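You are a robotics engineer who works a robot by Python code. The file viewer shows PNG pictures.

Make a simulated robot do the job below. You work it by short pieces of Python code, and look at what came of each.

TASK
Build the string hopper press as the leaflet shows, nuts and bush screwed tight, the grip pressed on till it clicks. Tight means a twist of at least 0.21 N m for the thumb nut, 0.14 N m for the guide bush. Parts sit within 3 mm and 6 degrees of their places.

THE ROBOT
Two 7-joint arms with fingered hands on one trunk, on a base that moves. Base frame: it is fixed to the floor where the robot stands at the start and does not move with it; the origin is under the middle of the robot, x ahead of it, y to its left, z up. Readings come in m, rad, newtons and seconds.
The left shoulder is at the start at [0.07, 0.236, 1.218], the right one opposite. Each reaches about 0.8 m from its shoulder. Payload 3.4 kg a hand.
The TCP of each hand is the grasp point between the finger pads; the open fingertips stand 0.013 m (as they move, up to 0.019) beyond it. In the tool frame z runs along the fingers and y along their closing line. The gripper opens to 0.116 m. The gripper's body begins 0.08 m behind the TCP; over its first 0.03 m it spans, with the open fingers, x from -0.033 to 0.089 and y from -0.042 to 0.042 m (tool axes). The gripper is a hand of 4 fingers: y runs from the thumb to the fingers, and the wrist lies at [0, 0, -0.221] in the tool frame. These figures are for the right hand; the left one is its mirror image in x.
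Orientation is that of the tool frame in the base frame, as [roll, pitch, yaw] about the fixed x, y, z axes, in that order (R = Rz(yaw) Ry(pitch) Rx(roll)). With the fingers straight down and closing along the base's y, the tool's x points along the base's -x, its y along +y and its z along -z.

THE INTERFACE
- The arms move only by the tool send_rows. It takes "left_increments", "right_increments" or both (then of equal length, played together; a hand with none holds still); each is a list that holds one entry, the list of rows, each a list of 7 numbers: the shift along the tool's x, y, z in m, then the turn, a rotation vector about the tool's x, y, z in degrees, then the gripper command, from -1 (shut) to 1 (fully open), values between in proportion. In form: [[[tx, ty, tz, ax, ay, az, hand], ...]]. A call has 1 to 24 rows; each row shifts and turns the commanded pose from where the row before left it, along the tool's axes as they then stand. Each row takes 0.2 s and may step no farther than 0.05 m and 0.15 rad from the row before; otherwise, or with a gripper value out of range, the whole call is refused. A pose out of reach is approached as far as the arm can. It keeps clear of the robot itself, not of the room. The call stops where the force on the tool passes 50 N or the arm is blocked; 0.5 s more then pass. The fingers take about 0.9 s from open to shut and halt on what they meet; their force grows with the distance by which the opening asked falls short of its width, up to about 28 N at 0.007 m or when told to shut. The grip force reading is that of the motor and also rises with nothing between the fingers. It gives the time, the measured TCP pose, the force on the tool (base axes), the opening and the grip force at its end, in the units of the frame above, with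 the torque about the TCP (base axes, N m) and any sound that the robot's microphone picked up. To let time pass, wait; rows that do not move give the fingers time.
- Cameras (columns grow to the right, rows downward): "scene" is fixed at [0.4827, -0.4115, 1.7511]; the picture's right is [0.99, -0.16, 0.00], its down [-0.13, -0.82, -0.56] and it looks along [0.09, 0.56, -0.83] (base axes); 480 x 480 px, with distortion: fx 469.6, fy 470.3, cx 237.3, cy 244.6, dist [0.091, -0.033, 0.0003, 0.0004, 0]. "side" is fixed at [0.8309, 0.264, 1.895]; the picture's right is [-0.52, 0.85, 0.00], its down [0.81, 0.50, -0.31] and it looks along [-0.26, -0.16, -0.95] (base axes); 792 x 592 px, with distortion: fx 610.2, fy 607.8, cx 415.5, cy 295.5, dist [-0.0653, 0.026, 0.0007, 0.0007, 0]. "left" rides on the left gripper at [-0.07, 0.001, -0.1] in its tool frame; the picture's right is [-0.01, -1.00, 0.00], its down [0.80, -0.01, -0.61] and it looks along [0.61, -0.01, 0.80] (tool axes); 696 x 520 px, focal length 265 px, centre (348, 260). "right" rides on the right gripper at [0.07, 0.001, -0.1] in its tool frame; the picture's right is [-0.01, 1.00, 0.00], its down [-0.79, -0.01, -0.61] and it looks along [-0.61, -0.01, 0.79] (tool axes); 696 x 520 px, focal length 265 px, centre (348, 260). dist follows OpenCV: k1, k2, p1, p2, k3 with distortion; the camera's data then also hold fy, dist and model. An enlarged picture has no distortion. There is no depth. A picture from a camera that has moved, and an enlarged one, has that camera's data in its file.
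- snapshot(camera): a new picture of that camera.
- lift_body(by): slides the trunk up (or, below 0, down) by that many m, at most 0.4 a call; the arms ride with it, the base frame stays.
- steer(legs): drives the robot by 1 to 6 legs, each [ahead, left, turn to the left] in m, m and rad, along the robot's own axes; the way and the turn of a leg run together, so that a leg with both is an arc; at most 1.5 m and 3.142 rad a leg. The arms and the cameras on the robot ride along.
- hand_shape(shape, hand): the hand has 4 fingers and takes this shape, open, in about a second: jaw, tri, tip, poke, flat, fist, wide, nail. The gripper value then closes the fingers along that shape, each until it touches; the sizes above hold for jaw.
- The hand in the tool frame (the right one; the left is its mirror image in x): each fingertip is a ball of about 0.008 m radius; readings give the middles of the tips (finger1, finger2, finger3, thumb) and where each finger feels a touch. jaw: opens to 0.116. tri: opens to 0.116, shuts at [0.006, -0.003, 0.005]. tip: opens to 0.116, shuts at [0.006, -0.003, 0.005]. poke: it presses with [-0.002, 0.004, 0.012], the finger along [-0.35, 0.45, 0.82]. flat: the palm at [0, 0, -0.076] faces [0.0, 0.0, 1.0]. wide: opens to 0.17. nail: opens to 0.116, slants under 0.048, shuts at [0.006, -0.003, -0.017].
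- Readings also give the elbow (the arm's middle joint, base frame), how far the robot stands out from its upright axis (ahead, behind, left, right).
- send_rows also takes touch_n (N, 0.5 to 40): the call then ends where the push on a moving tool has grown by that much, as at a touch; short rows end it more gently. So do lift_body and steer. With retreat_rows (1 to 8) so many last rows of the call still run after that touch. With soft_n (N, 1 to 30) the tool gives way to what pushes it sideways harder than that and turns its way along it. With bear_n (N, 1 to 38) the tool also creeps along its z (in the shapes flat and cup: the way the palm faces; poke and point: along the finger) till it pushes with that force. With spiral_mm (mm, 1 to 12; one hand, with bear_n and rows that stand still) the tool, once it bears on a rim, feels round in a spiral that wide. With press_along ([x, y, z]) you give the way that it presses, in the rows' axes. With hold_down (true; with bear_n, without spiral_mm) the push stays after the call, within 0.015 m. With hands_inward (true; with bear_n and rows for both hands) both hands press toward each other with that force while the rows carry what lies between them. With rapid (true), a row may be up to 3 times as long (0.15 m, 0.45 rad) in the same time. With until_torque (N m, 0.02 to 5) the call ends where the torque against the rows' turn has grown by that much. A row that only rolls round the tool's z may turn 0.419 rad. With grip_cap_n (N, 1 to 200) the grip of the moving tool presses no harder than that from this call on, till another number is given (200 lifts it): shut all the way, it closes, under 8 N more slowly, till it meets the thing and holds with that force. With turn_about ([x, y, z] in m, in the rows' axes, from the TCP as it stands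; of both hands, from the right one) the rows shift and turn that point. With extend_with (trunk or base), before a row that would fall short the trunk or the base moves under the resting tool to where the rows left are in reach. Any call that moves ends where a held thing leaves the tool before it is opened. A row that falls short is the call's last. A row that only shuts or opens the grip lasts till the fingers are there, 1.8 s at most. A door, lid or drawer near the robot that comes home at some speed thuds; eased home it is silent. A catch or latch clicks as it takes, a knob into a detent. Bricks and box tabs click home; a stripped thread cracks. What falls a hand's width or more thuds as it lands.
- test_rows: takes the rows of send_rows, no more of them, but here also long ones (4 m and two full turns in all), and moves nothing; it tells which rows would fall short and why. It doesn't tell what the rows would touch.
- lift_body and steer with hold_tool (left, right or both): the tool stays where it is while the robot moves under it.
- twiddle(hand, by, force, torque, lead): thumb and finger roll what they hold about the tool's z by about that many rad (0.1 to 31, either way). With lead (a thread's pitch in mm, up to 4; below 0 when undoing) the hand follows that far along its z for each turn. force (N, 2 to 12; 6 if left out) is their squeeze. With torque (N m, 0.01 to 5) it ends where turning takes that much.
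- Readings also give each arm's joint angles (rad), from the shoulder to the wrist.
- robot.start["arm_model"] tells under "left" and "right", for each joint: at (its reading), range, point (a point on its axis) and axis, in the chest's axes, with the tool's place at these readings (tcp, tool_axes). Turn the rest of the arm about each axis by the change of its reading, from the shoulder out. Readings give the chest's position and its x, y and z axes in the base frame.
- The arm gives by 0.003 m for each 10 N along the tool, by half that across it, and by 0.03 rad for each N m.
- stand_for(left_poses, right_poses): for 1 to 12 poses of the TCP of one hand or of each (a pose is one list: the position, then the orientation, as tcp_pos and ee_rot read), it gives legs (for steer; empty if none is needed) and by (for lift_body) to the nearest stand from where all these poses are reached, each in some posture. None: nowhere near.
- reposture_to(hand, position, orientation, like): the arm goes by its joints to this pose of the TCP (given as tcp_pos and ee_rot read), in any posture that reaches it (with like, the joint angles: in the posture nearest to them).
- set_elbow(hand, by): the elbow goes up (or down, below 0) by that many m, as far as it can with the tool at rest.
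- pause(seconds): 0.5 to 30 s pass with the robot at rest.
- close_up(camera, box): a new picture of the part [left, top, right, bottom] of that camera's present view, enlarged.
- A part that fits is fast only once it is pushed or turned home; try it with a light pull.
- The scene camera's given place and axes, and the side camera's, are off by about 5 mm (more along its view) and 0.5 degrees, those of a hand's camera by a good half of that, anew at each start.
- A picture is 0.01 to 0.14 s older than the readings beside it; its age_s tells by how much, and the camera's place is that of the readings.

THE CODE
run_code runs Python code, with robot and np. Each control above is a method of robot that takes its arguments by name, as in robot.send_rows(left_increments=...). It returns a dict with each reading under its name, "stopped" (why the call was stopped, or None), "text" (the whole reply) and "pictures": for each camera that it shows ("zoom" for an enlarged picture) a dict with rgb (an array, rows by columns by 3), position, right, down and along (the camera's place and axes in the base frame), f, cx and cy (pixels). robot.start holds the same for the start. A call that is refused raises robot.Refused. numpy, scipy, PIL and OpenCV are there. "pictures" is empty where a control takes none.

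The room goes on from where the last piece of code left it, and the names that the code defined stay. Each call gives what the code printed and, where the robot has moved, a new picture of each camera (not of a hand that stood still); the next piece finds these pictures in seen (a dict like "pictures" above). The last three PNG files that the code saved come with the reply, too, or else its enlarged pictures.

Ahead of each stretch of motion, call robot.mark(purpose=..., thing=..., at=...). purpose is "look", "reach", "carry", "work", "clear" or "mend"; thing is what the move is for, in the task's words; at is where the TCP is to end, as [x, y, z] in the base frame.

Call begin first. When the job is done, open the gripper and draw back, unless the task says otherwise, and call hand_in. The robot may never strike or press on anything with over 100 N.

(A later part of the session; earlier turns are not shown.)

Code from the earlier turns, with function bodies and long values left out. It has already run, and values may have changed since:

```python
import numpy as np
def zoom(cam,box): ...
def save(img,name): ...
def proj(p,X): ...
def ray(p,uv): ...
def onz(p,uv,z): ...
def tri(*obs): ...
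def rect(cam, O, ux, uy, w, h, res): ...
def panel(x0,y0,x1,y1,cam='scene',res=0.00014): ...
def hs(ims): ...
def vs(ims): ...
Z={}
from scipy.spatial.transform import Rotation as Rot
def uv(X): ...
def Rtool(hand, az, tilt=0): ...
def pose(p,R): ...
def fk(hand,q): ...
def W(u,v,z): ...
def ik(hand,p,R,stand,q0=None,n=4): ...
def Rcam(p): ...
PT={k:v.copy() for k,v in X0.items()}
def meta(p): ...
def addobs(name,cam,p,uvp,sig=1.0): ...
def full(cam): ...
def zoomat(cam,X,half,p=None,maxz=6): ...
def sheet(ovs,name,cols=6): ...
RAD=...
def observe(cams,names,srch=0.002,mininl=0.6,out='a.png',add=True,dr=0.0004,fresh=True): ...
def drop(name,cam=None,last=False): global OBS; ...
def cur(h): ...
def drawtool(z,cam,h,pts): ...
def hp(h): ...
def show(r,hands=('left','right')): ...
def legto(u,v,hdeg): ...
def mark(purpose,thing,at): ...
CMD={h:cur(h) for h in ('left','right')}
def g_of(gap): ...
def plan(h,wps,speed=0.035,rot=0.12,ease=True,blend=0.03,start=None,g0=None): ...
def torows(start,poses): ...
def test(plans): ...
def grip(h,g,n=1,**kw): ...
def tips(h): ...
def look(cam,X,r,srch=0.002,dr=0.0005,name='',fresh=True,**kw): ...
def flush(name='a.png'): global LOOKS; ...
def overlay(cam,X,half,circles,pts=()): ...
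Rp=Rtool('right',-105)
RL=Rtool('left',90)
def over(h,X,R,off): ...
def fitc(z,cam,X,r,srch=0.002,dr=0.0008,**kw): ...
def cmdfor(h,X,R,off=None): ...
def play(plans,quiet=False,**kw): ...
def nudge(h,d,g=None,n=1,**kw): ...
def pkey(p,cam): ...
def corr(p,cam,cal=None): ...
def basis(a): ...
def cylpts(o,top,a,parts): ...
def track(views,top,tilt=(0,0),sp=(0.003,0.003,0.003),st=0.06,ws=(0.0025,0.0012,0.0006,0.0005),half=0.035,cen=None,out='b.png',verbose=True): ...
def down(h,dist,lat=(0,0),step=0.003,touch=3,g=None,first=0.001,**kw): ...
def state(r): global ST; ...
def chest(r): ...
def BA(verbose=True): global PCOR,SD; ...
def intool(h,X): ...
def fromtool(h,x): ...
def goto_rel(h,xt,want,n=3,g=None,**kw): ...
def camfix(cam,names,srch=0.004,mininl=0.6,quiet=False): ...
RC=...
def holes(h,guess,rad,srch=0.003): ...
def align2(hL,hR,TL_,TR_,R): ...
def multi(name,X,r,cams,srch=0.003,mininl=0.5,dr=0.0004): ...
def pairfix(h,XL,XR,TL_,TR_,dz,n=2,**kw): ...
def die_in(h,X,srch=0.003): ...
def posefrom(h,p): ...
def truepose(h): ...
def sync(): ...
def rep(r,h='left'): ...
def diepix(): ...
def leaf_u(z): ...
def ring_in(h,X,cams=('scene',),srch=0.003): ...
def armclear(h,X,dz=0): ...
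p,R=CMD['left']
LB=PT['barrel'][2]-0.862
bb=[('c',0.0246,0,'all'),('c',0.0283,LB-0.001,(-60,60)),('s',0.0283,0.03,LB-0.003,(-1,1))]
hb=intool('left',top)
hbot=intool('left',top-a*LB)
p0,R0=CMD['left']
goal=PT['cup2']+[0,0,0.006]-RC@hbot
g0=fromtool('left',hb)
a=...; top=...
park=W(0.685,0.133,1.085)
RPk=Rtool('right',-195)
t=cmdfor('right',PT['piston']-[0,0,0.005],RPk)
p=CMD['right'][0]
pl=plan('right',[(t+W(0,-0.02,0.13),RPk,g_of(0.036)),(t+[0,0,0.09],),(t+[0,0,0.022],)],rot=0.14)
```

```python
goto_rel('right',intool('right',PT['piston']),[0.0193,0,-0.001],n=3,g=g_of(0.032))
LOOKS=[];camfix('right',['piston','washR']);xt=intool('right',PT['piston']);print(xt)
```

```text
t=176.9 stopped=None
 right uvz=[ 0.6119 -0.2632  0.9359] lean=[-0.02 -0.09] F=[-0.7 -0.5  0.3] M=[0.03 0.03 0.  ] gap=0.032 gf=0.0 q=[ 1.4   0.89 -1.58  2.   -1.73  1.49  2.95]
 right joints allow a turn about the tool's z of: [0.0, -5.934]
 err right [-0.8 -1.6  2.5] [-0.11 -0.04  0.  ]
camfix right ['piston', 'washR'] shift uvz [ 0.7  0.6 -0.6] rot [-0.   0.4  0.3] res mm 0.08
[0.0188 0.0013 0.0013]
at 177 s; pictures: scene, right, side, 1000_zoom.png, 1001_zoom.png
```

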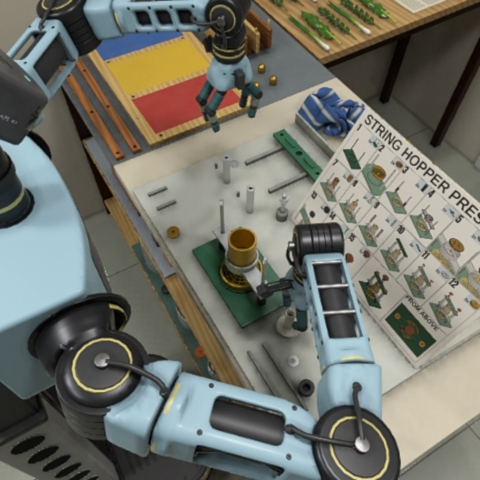

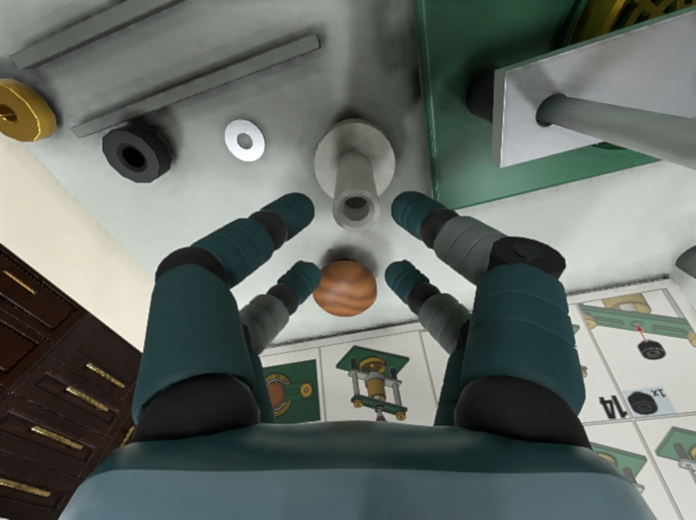

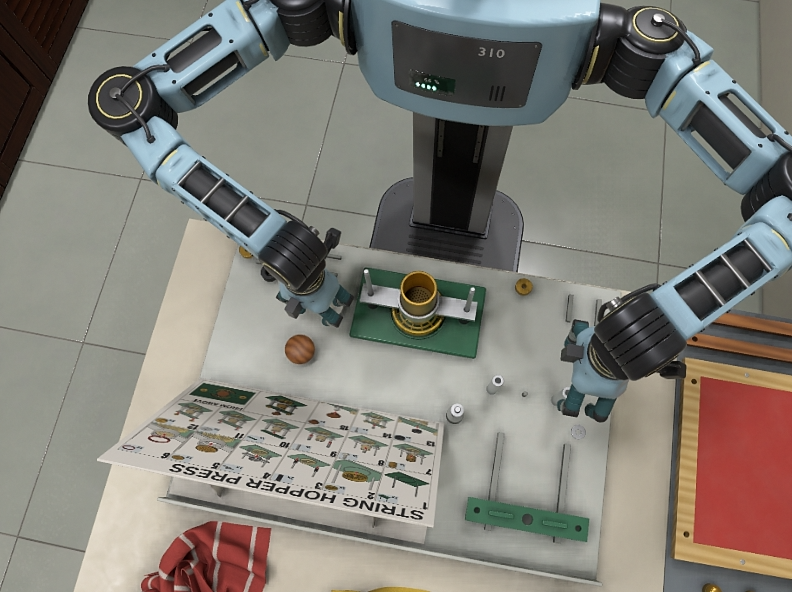

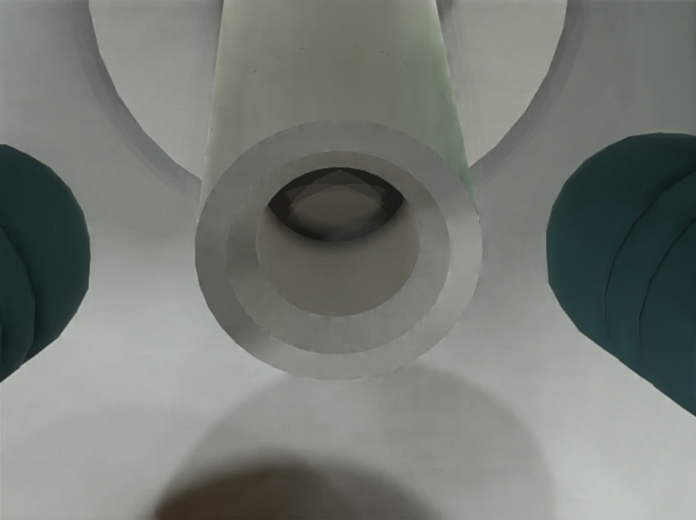

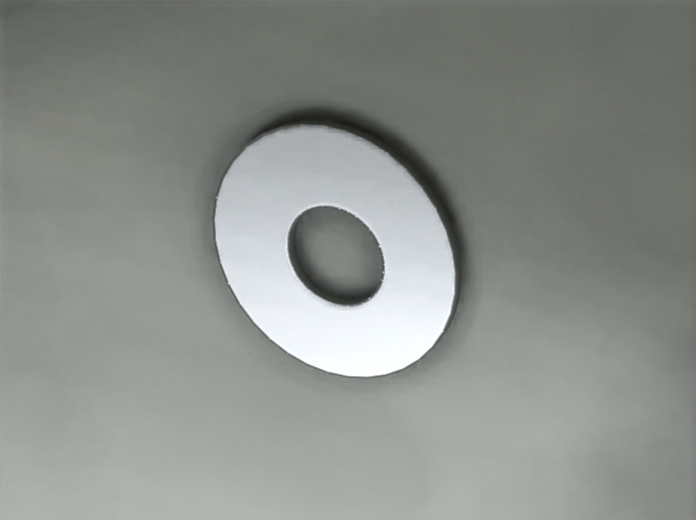

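```python
ob=[]
for c in('side','scene','right'):
    Xc,rr,inl,o=look(c,PT['piston']-[0,0,0.0605],0.0235,name='disc',srch=0.003,dr=0.0012);print(c,uv(Xc),rr,inl);ob.append(o)
flush()
p,R=CMD['right'];p=p+R@[0,0.001,0.0016]
r=play({'right':[(p,R,g_of(0.026)),(p,R,-1),(p,R,-1),(p,R,-1)]},grip_cap_n=10)
camfix('right',['washR'])
LP=PT['piston'][2]-0.862
pp=[('c',0.010,0,'all'),('s',0.010,0.015,0.058,(-1,1)),('c',0.0235,0.0605,(-120,120))]
top,a=track({'right':pp},PT['piston'],cen=PT['piston']-[0,0,0.03],half=0.04);hb=intool('right',top);hbot=intool('right',top-a*LP);print(LP,hb,hbot)
```

```text
side [ 0.5968 -0.2546  0.8741] 0.022997901063779788 0.2604166666666667
scene [ 0.5958 -0.2551  0.8741] 0.023561221192704967 0.6354166666666666
right [ 0.5957 -0.2568  0.8741] 0.02411960081784238 0.78125
t=178.9 stopped=None
 right uvz=[ 0.6111 -0.2636  0.9336] lean=[-0.02 -0.09] F=[0.2 0.5 0.8] M=[-0.01  0.    0.01] gap=0.0103 gf=10.1 q=[ 1.4   0.88 -1.58  2.   -1.73  1.48  2.95]
 left_mean force: [0.08, 0.06, -0.01]
 right_mean force: [0.23, -0.01, 0.0]
 right_touch: [[0.0183, 0.0112, 0.0044], -, -, [0.0193, -0.0085, 0.0037]]
 right joints allow a turn about the tool's z of: [0.0, -5.934]
 err right [-0.6 -1.2 -1.2] [-0.03 -0.12 -0.09]
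camfix right ['washR'] shift uvz [-0.5 -0.6  0.1] rot [ 0.1 -0.2 -0.1] res mm 0.02
track top [ 0.594  -0.2556  0.9351] tilt deg [0.82 0.41] inl 0.7
0.07256120324689541 [ 0.0191  0.0016 -0.0016] [0.0199 0.0009 0.071 ]
at 179 s; pictures: scene, right, side, a.png, b.png
```

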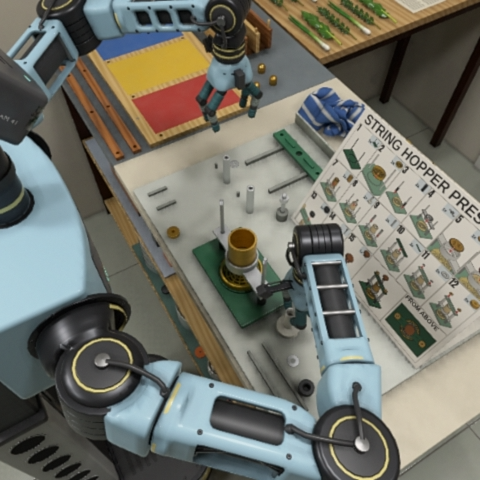

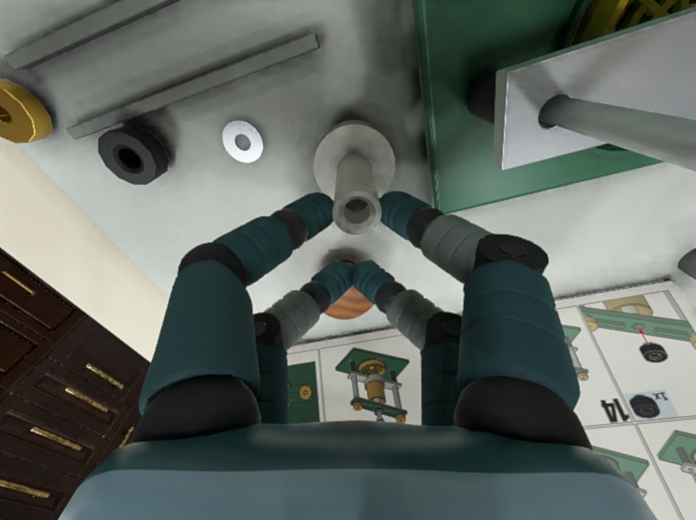

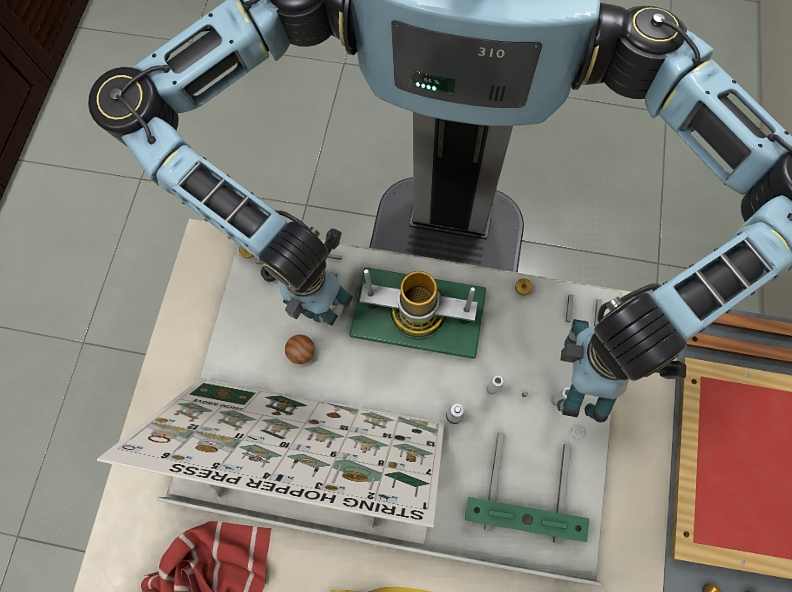

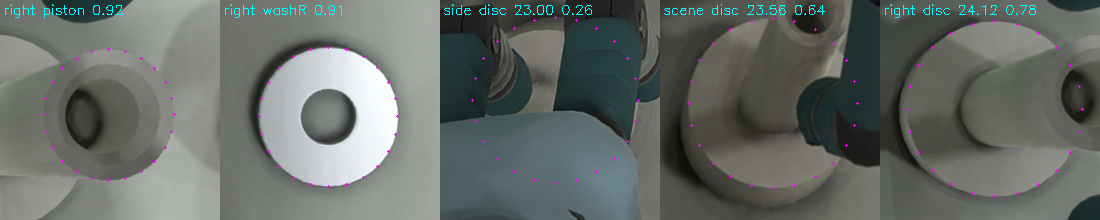

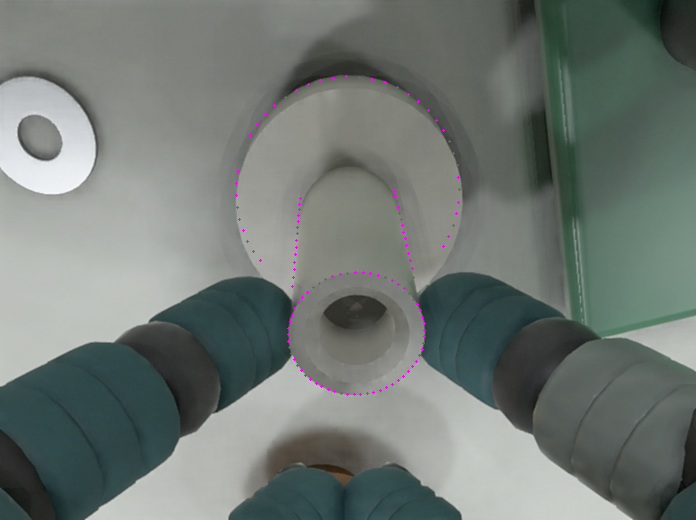

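```python
for dpt in (0.058,0.060,0.062):
    for k,c in(('s7','scene'),('d1','side')):
        Xc,rr,inl,px,ov=fitc(Z[k],c,PT['piston']-[0,0,dpt],0.0237,0.002,0.001);print(dpt,c,np.round(uv(Xc-PT['piston'])*1000,1),round(rr,4),round(inl,2))
RPl=Rtool('right',-135);hbot=hb+[0,0,LP]
p0,R0=CMD['right'];goal=PT['barrel2']+[0,0,0.006]-RPl@hbot
mark('carry','piston',goal-[0,0,0.069])
pl=plan('right',[(np.r_[p0[:2],1.06],R0),(np.r_[p0[:2],1.135]+W(0,0.015,0),Rtool('right',-185)),(np.r_[goal[:2],1.135],RPl),(goal,)],blend=0.025,speed=0.026)
test({'right':pl});r=play({'right':pl})
RAD['piston2']=RAD.pop('piston')
LOOKS=[];camfix('right',['rodL','rodR','spindle','grey1','grey2','nutL']);camfix('left',['grey1','grey2','spindle','washL','rodL'])
g0=fromtool('right',hb)
save(hs([overlay(c,g0-[0,0,0.05],0.055,[(g0,0.01),(g0-[0,0,0.06],0.0237),(PT['barrel2'],0.0244)]) for c in('right','scene','left')]),'b.png')
save(overlay('side',g0-[0,0,0.05],0.05,[(g0,0.01),(g0-[0,0,0.06],0.0237),(PT['barrel2'],0.0244)]),'a.png')
```

```text
0.058 scene [  0.7   0.7 -58. ] 0.0235 0.86
0.058 side [ -0.6  -0.4 -58. ] 0.0235 0.86
0.06 scene [  1.3   1.4 -60. ] 0.0235 0.88
0.06 side [ -1.1  -0.8 -60. ] 0.0235 0.88
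0.062 scene [  2.    2.1 -62. ] 0.0236 0.86
0.062 side [ -1.7  -1.2 -62. ] 0.0236 0.86
right (19 rows): every row is in reach
right fingertips at the last pose, as now bent (base frame): [[0.56, 0.117, 1.078], [0.586, 0.148, 1.078], [0.597, 0.143, 1.078], [0.589, 0.106, 1.078]]
t=183.3 stopped=None
 right uvz=[ 0.5912 -0.0918  1.0807] lean=[-0.23 -0.1 ] F=[ 0.1  0.1 -0.3] M=[ 0.01 -0.01 -0.01] gap=0.0109 gf=9.8 q=[ 1.78  0.33 -1.52  1.76 -1.36  1.64  2.23]
 right_touch: [[0.0189, 0.0118, 0.0036], -, -, [0.0194, -0.0082, 0.0043]]
 right joints allow a turn about the tool's z of: [1.571, -5.236]
 err right [-0.  -0.4  0.1] [-0.1   0.23 -0.12]
camfix right ['rodR', 'nutL'] shift uvz [-0.  -1.   1.2] rot [-0.6 -0.6  0.8] res mm 0.07
camfix left ['grey1', 'grey2', 'spindle', 'washL', 'rodL'] shift uvz [-0.2 -0.3  0.6] rot [ 0.2 -0.  -0.5] res mm 0.1
at 183 s; pictures: scene, right, side, b.png, a.png
```

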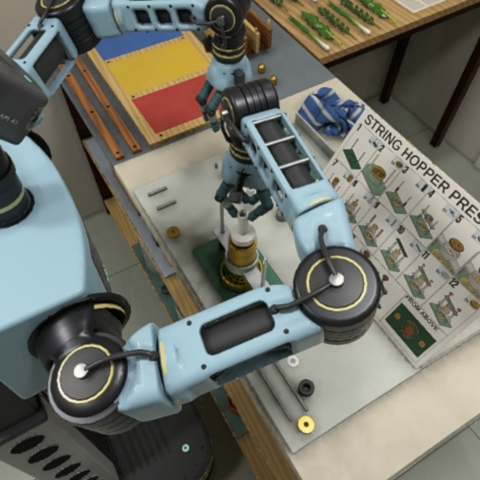

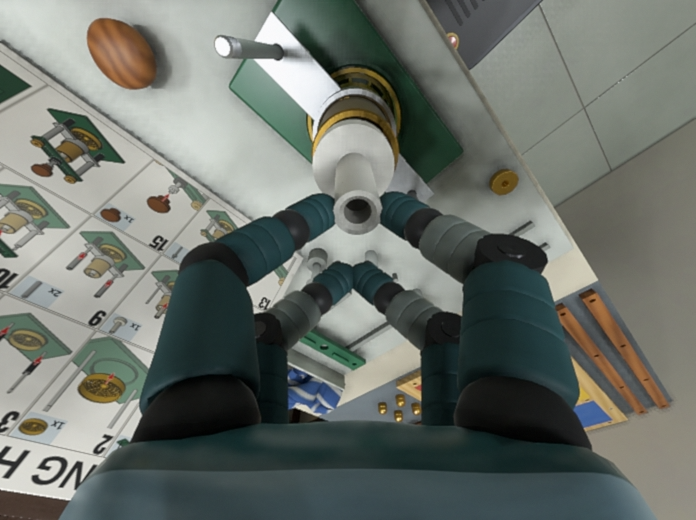

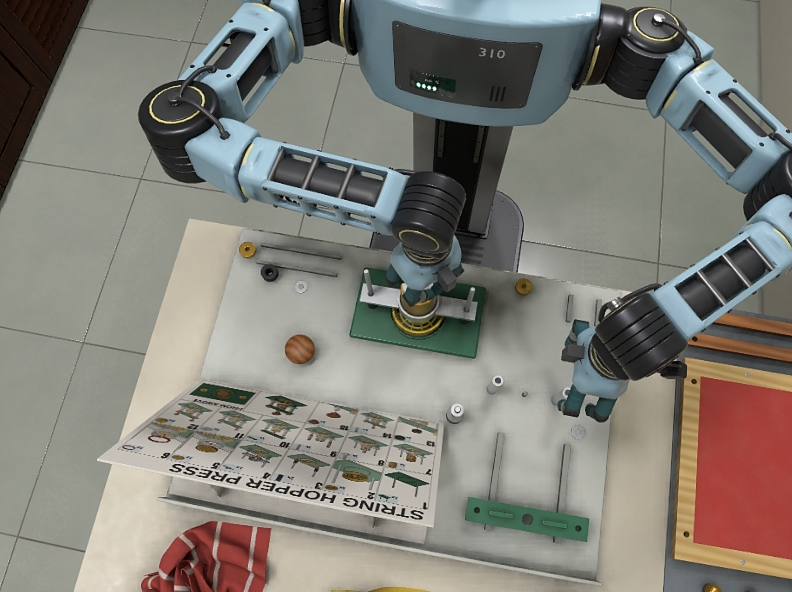

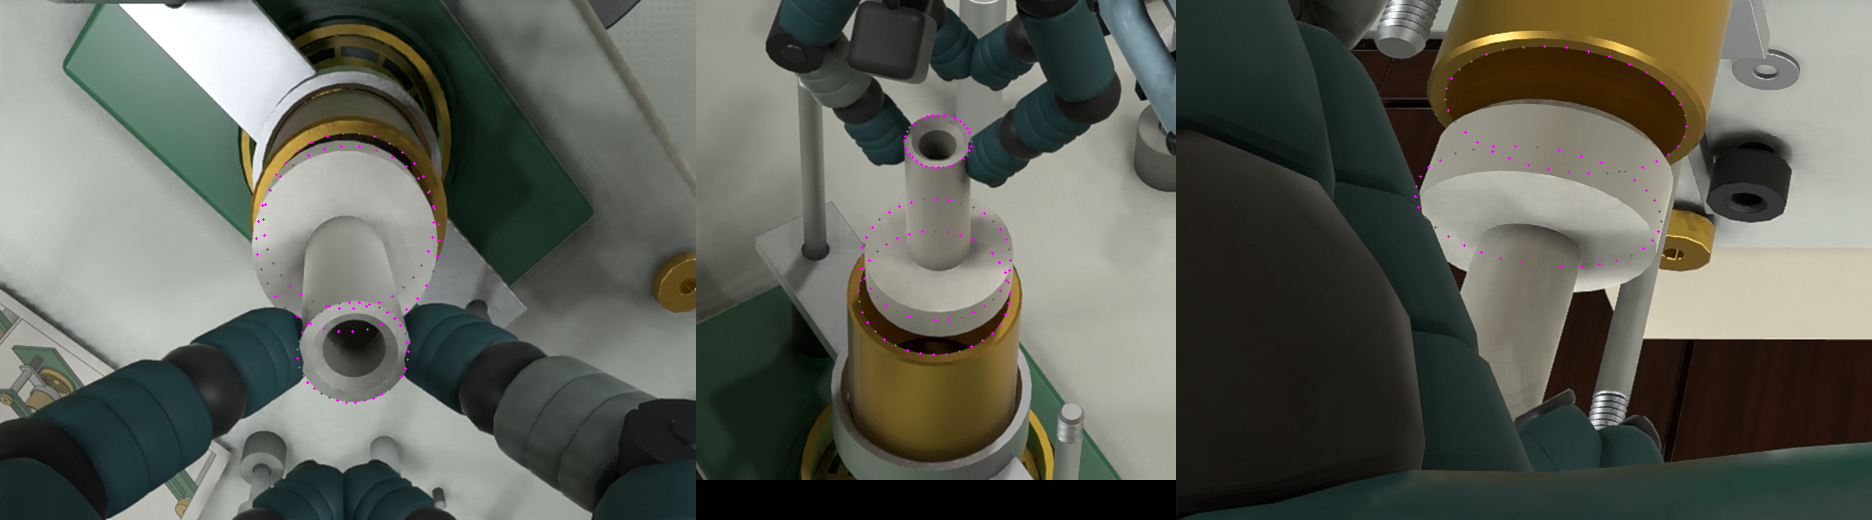

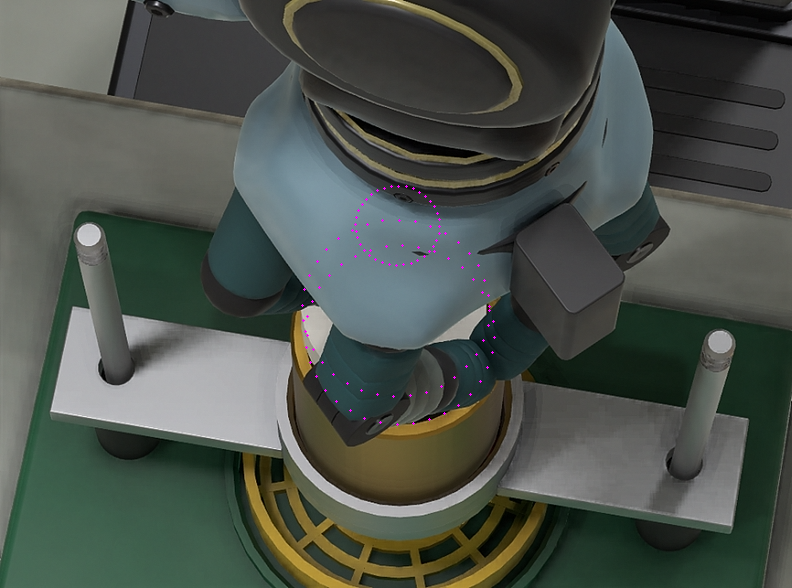

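```python
dT=('c',0.0235,0.056,(-125,125))
top,a=track({'right':[('c',0.010,0,'all'),('c',0.0235,0.056,(45,120)),('c',0.0235,0.056,(-120,-45))],'scene':[('c',0.010,0,'all'),dT,('s',0.01,0.015,0.054,(-1,1))],'left':[dT,('s',0.01,0.025,0.054,(-1,1))]},g0,cen=g0-[0,0,0.04],half=0.05);print(intool('right',top),'off',uv(top-a*LP-PT['barrel2']),uv(top-PT['barrel2']))
```

```text
track top [ 0.5757 -0.105   1.0839] tilt deg [-1.07  0.49] inl 0.77
[ 0.0195  0.0019 -0.0022] off [ 0.0005 -0.0018  0.0078] [-0.0008 -0.0012  0.0803]
at 183 s; pictures: b.png
```

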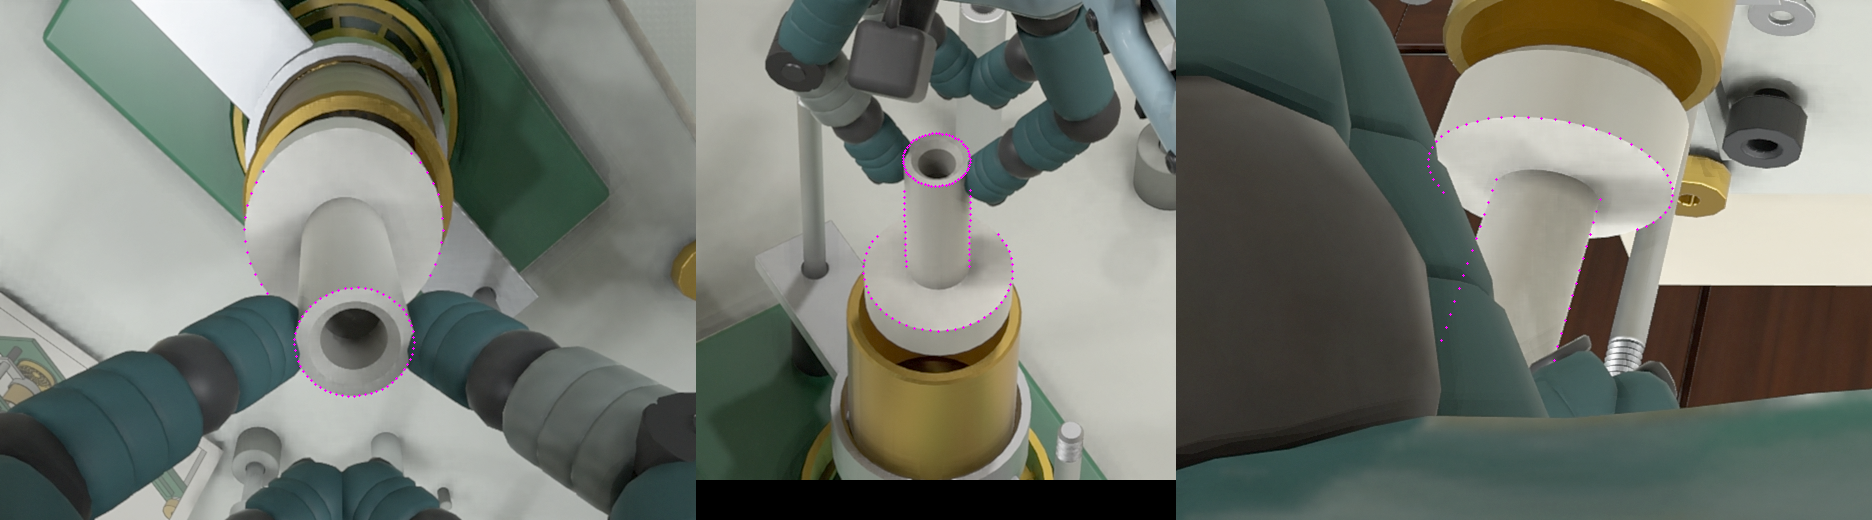

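```python
r=down('right',0.026,lat=(-0.0003,0.0015),touch=2.5,step=0.0035)
```

```text
t=186.2 stopped=None
 right uvz=[ 0.5909 -0.0908  1.0554] lean=[-0.23 -0.1 ] F=[-0.2 -0.   0.5] M=[-0.04 -0.02 -0.02] gap=0.0109 gf=10.0 q=[ 1.74  0.33 -1.56  1.78 -1.4   1.6   2.24]
 right_touch: [[0.0193, 0.0119, 0.0036], -, -, [0.0187, -0.0087, 0.0042]]
 right joints allow a turn about the tool's z of: [1.571, -5.236]
 err right [ 0.4 -0.8  1. ] [-0.04  0.09 -0.2 ]
at 186 s; pictures: scene, right, side
```

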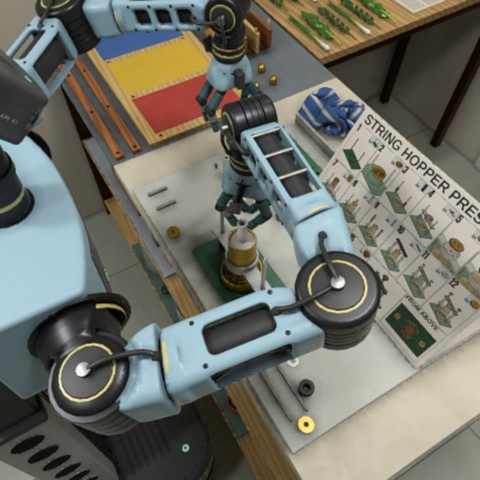

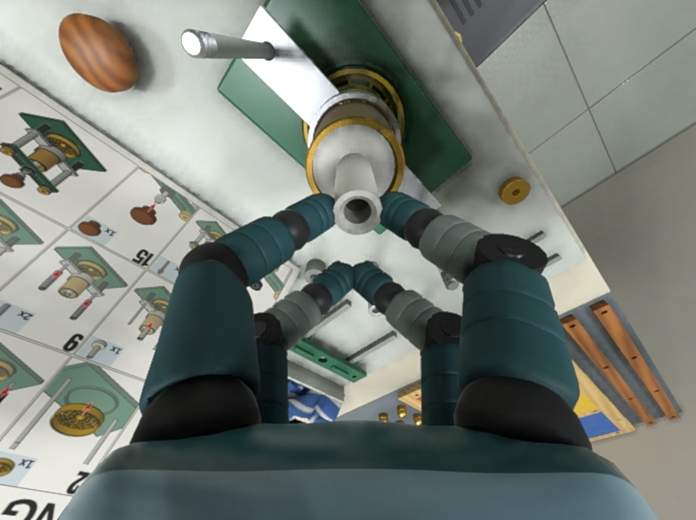

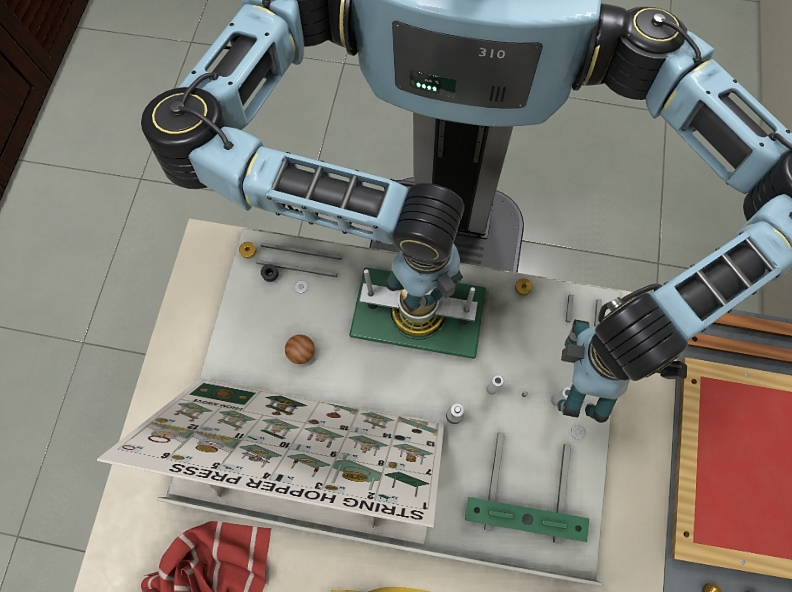

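```python
p,R=CMD['right'];c=p+R@hb+W(0.0005,0.0005,0);pl=[]
ds=list(np.arange(0.004,0.0405,0.0045))+[0.042,0.044,0.046,0.048]
for d in ds:
    Q=Rot.from_euler('z',np.radians(20)*min(1,d/0.027)).as_matrix()@R;pl.append((c-[0,0,d]-Q@hb,Q,-1))
r=play({'right':pl},touch_n=2.5)
LOOKS=[];camfix('right',['rodR','nutL'])
g0=fromtool('right',hb);X=multi('top',g0,0.01,['right','scene','side']);print(uv(X-PT['barrel2']) if X is not None else None)
save(hs([overlay(c,g0-[0,0,0.01],0.045,[]) for c in('right','scene','left')]),'b.png')
```

```text
t=189.2 stopped=None
 right uvz=[ 0.5851 -0.0858  1.0076] lean=[-0.26 -0.07] F=[ 0.8  0.1 -0.7] M=[ 0.01 -0.    0.01] gap=0.0109 gf=10.1 q=[ 1.65  0.32 -1.62  1.8  -1.5   1.53  1.92]
 right_touch: [[0.0184, 0.0132, 0.0037], -, -, [0.0187, -0.0072, 0.0036]]
 right joints allow a turn about the tool's z of: [1.047, -4.887]
 err right [-0.4  0.9  0.9] [0.01 0.12 0.  ]
camfix: nothing
   top right [ 0.5757 -0.1021  1.0078] 10.08 0.86
   top scene [ 0.5764 -0.1019  1.0078] 10.13 0.86
   top side [ 0.5733 -0.1024  1.0078] 10.6 0.15
  top tri [ 0.5751 -0.1038  1.0111] [0.0001, 0.0001]
[-0.0014  0.      0.0076]
at 189 s; pictures: scene, right, side, b.png
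```

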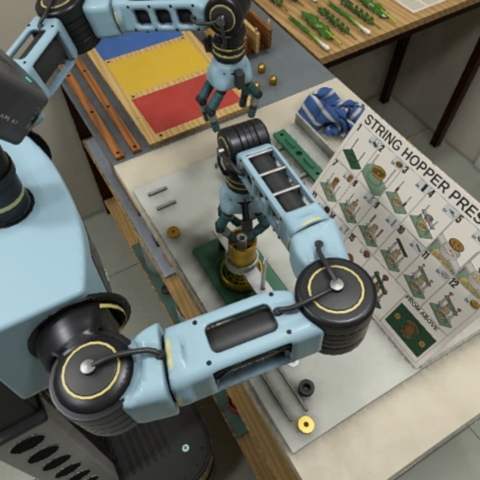

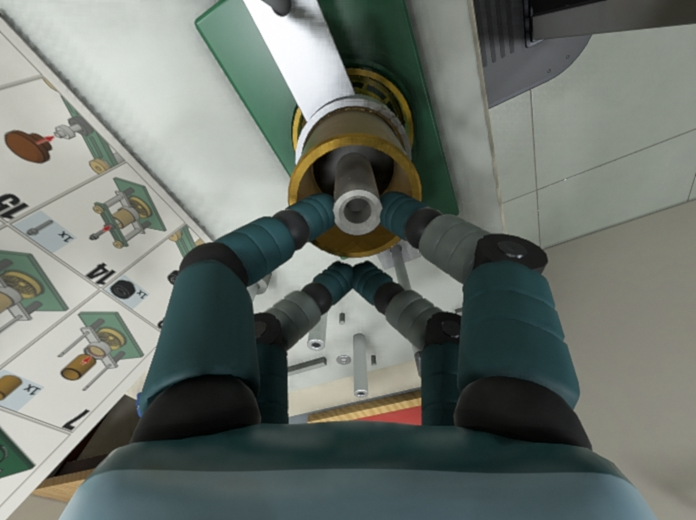

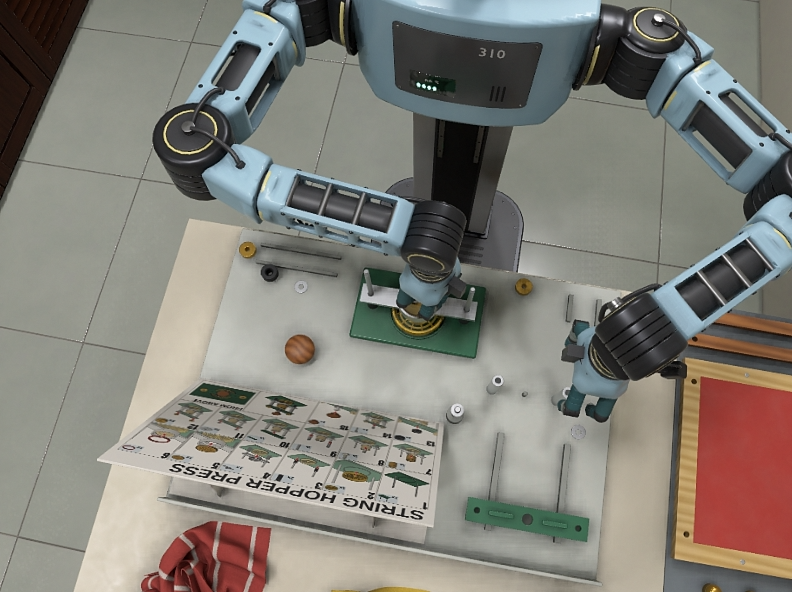

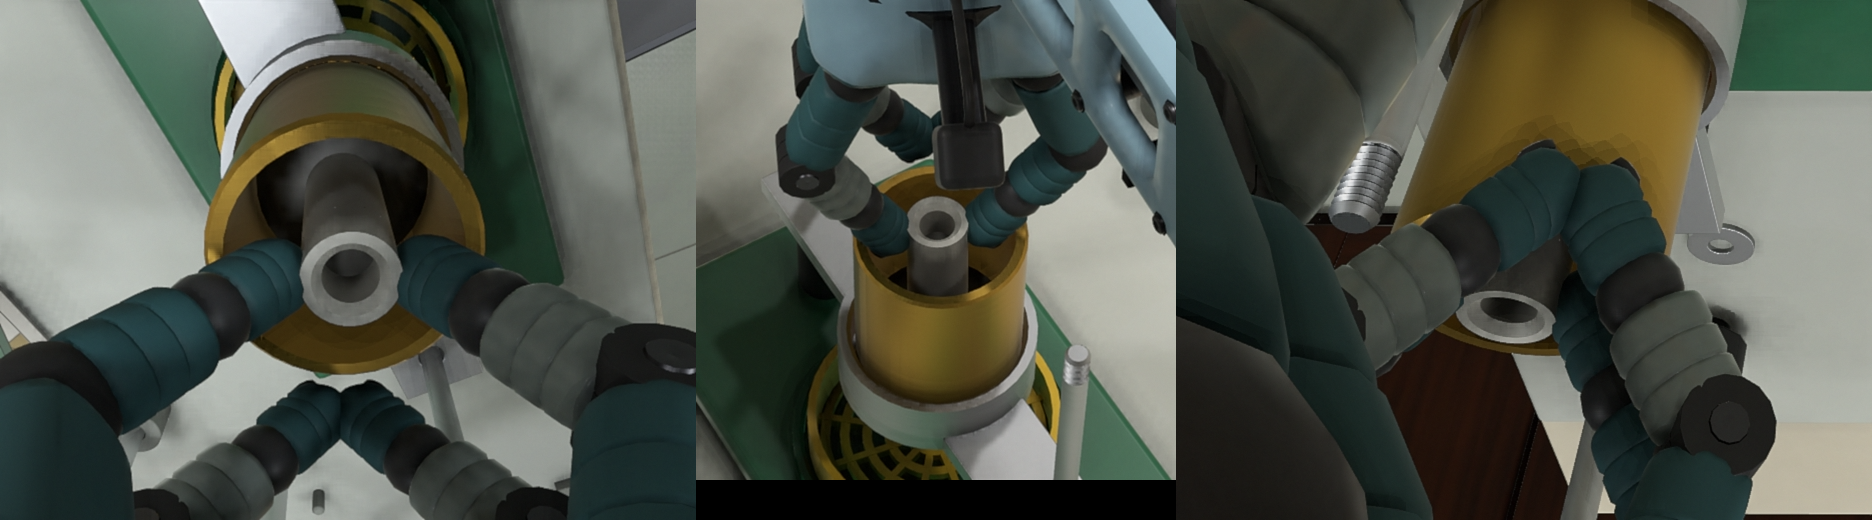

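```python
parkR=W(0.61,-0.385,1.125);mark('clear','piston',parkR)
p,R=CMD['right']
pl=[(p+[0,0,0.0005],R,g_of(0.016)),(p+[0,0,0.002],R,g_of(0.020)),(p+[0,0,0.006],R,g_of(0.0235)),(p+[0,0,0.013],R,g_of(0.027))]
pl+=plan('right',[(np.r_[p[:2],1.095],R,g_of(0.04)),(parkR,Rp,1.0)],start=(p+[0,0,0.013],R),g0=g_of(0.027),blend=0.02)
r=play({'right':pl})
PT['piston2']=PT['barrel2']+[0,0,0.007]
observe(['side','scene'],['piston2','barrel2','rodL','rodR'],out='a.png');BA(False);print(uv(PT['piston2']),uv(PT['barrel2']))
```

```text
t=194.2 stopped=None
 right uvz=[ 0.6097 -0.3871  1.1261] lean=[0.24 0.11] F=[-0.4 -0.1  0.4] M=[ 0.   -0.02  0.  ] gap=0.116 gf=0.1 q=[ 1.77  1.19 -1.4   1.94 -1.37  1.87  1.05]
 right joints allow a turn about the tool's z of: [1.92, -4.014]
 err right [-0.3 -2.1  1.1] [ 0.11 -0.24 -0.04]
side piston2 [-0.01  0.6 ] 9.99 1.0 
side barrel2 [0.14 0.34] 24.41 0.96 
side rodL [0.02 0.01] 2.98 1.0 
side rodR [0.   0.03] 2.98 1.0 
scene piston2 [-0.6   0.04] 10.08 1.0 
scene barrel2 [0.19 0.37] 24.31 1.0 
scene rodL [ 0.08 -0.09] 2.95 0.81 
scene rodR [-0.04 -0.07] 2.96 1.0 
[ 0.5762 -0.1032  1.0098] [ 0.5767 -0.1035  1.0037]
at 194 s; pictures: scene, right, side, a.png
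```

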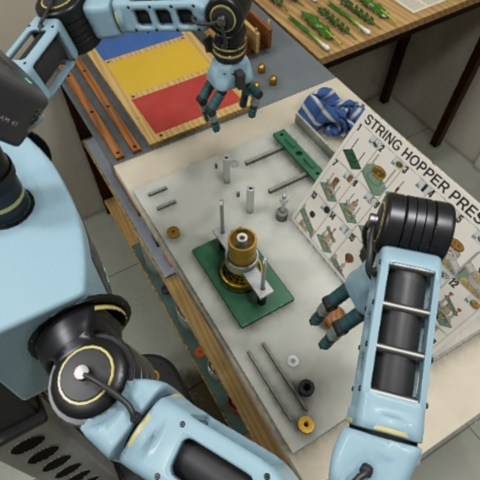

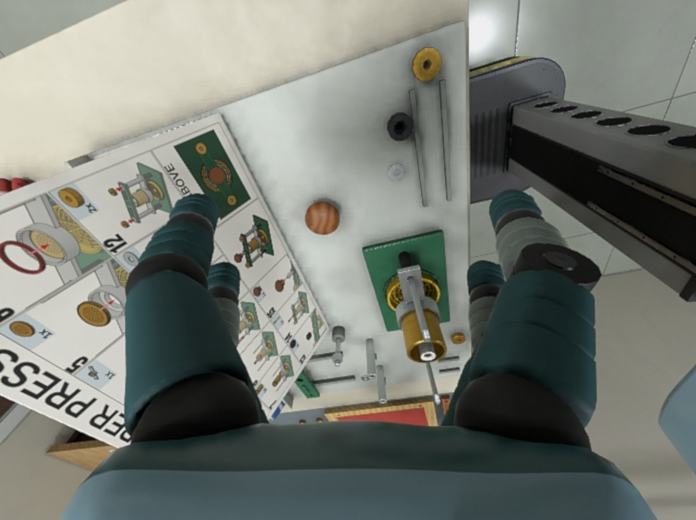

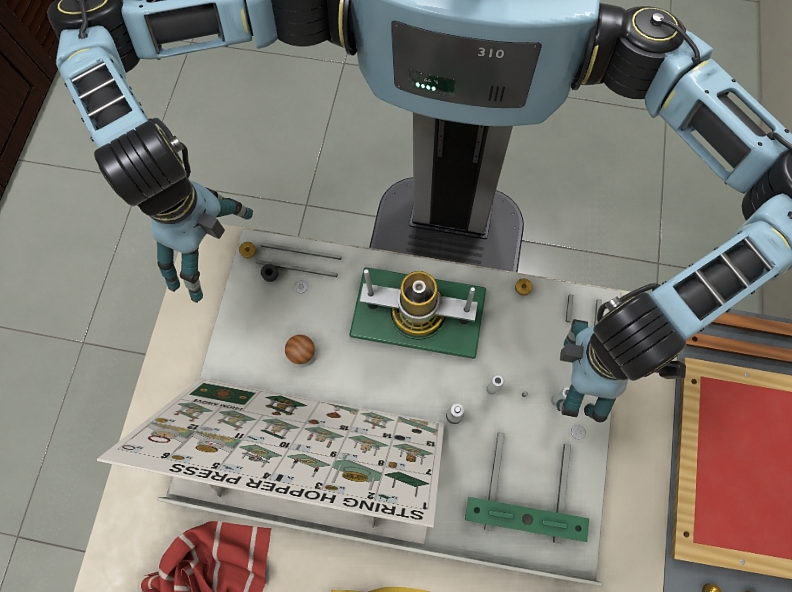

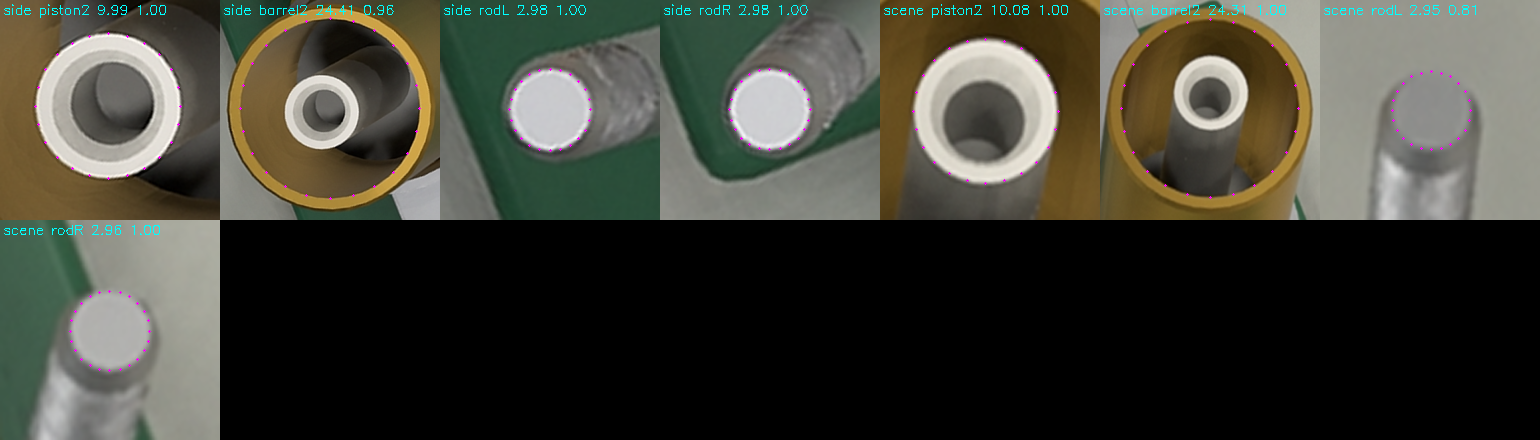

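```python
import inspect
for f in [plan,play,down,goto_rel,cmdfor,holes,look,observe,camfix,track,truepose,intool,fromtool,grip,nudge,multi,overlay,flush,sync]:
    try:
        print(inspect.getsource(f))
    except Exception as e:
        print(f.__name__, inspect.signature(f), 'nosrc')
print({k:np.round(v,4).tolist() for k,v in PT.items()})
print(RAD)
ps=[full(c) for c in ['scene','side','left','right']]
save('a.png',ps[1]['rgb']); save('b.png',ps[2]['rgb']); save('c.png',ps[3]['rgb'])
```

```text
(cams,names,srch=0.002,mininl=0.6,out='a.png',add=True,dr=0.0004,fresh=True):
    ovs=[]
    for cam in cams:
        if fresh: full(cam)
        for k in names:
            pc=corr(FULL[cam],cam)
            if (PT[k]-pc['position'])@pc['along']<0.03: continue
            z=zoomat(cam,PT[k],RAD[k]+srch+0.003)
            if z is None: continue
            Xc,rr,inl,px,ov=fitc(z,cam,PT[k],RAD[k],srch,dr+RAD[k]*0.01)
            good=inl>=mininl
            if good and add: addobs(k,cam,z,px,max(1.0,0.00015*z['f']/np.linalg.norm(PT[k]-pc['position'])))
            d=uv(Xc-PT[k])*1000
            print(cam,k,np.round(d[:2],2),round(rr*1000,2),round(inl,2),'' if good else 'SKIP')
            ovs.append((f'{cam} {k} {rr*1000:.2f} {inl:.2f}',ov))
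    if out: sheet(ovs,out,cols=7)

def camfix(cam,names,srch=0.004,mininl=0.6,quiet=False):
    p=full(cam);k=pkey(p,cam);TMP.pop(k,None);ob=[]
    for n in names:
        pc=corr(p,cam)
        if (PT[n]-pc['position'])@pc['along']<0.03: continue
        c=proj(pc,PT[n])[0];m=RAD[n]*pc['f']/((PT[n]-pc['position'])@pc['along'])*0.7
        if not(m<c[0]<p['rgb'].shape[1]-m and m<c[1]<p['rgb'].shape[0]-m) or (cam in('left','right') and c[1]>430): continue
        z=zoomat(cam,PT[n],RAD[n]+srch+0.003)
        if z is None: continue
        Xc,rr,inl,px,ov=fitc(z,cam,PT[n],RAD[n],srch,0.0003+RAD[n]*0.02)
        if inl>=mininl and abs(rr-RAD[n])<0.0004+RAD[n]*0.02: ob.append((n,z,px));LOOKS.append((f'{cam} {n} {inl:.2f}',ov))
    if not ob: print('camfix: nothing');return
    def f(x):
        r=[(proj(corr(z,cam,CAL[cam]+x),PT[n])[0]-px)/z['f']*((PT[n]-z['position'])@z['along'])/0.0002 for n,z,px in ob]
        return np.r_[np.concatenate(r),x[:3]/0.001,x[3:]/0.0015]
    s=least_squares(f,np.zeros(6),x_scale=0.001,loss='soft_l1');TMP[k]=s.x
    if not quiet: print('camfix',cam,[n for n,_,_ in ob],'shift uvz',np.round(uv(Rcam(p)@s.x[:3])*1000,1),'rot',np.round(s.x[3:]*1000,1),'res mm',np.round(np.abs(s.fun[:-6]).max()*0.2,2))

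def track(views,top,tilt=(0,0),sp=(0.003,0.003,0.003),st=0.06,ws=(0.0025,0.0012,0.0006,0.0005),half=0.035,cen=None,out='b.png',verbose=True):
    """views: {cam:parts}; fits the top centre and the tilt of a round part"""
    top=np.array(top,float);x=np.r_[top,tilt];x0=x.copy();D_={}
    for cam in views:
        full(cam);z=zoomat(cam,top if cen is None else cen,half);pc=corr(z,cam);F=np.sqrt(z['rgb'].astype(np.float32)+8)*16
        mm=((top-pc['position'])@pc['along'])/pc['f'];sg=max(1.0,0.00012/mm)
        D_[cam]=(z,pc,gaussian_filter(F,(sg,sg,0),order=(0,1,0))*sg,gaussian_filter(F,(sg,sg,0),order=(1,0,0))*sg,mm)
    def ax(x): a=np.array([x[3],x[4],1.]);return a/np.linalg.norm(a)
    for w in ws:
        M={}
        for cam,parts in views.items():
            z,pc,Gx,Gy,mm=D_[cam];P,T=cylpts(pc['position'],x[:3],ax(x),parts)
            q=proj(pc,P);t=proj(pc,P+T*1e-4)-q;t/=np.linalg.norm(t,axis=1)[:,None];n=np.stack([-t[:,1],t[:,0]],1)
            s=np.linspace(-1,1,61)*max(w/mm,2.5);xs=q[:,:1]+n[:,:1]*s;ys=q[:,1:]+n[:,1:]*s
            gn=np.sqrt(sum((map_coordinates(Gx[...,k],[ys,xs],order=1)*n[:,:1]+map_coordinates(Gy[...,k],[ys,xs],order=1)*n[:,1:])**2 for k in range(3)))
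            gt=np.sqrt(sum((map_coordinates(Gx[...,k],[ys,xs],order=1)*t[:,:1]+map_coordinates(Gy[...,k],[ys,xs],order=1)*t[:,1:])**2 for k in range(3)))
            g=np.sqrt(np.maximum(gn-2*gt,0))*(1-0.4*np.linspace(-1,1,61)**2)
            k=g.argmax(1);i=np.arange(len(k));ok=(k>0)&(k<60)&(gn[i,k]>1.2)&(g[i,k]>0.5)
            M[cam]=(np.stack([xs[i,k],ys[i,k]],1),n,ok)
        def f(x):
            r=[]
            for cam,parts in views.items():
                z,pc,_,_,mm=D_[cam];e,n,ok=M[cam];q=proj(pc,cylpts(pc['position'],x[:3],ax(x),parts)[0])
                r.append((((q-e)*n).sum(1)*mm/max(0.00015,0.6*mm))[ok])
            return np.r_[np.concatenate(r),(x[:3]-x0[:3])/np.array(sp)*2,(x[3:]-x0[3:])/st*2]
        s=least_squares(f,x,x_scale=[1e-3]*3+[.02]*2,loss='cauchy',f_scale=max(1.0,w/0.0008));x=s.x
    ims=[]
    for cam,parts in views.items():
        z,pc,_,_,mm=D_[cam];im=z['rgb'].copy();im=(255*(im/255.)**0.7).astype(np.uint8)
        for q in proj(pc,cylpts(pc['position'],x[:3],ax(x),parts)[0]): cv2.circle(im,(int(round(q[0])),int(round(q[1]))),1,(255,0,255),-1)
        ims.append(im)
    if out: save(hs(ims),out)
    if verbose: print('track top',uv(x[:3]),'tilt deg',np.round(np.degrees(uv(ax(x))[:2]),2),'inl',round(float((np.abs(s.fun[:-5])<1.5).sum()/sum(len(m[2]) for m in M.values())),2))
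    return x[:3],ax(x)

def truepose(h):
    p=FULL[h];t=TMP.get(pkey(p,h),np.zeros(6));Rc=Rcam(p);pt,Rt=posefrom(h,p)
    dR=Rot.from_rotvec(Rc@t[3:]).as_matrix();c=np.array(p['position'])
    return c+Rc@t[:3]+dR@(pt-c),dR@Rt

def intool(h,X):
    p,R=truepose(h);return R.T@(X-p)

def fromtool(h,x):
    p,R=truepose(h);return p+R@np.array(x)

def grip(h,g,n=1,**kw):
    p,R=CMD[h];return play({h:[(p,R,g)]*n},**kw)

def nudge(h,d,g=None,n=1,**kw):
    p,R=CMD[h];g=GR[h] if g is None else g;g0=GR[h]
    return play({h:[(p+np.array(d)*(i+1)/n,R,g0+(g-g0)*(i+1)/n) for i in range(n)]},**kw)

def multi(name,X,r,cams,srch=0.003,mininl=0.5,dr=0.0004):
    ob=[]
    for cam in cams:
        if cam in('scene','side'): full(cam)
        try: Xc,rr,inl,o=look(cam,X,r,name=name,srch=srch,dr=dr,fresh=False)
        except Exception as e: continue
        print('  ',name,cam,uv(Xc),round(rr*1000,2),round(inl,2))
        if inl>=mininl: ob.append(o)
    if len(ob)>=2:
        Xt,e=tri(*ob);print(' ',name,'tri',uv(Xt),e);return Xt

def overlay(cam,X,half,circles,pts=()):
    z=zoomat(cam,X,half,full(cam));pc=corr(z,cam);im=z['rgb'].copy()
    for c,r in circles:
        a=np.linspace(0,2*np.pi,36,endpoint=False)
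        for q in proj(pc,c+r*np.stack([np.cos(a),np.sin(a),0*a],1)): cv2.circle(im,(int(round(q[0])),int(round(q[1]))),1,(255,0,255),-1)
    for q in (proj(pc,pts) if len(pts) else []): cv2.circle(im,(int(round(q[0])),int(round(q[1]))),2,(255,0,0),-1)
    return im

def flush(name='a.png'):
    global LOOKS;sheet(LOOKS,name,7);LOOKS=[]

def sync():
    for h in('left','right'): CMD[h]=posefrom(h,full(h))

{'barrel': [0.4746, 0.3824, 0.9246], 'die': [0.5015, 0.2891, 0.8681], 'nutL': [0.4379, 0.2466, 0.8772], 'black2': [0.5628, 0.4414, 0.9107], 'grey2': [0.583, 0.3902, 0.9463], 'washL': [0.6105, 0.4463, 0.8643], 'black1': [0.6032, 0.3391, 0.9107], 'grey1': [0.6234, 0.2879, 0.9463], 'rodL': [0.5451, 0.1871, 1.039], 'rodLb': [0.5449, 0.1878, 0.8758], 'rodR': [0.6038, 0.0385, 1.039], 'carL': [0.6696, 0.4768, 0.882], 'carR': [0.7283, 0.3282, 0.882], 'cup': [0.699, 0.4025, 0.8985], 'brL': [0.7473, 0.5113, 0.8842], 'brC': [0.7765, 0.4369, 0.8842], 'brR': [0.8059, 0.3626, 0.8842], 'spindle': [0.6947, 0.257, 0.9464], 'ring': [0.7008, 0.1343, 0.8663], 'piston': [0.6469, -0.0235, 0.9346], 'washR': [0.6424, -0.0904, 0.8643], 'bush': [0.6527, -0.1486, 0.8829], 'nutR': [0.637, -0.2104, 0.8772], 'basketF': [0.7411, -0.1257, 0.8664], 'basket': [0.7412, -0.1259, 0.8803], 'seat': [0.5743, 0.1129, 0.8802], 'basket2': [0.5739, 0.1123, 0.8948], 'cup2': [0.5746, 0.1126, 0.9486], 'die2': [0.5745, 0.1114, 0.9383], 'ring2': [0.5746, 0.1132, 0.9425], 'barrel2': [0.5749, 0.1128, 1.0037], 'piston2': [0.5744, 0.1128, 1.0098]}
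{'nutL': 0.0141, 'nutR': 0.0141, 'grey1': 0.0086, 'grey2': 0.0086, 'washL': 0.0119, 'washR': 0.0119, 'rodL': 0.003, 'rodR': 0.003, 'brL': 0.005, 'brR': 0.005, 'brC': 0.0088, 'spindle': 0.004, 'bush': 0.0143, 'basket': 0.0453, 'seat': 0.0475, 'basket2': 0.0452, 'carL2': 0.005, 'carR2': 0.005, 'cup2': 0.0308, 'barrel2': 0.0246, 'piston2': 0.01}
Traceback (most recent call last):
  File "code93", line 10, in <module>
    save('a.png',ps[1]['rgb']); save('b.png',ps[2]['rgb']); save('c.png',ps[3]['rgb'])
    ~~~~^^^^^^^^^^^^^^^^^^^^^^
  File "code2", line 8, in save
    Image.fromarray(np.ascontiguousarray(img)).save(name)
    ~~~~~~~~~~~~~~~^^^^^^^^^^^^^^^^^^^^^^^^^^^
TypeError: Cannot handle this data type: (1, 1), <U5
at 194 s; pictures: none, as the robot has not moved
```

```python
save(ps[1]['rgb'],'a.png'); save(ps[2]['rgb'],'b.png'); save(ps[3]['rgb'],'c.png')
```

```text
at 194 s; pictures: a.png, b.png, c.png
```

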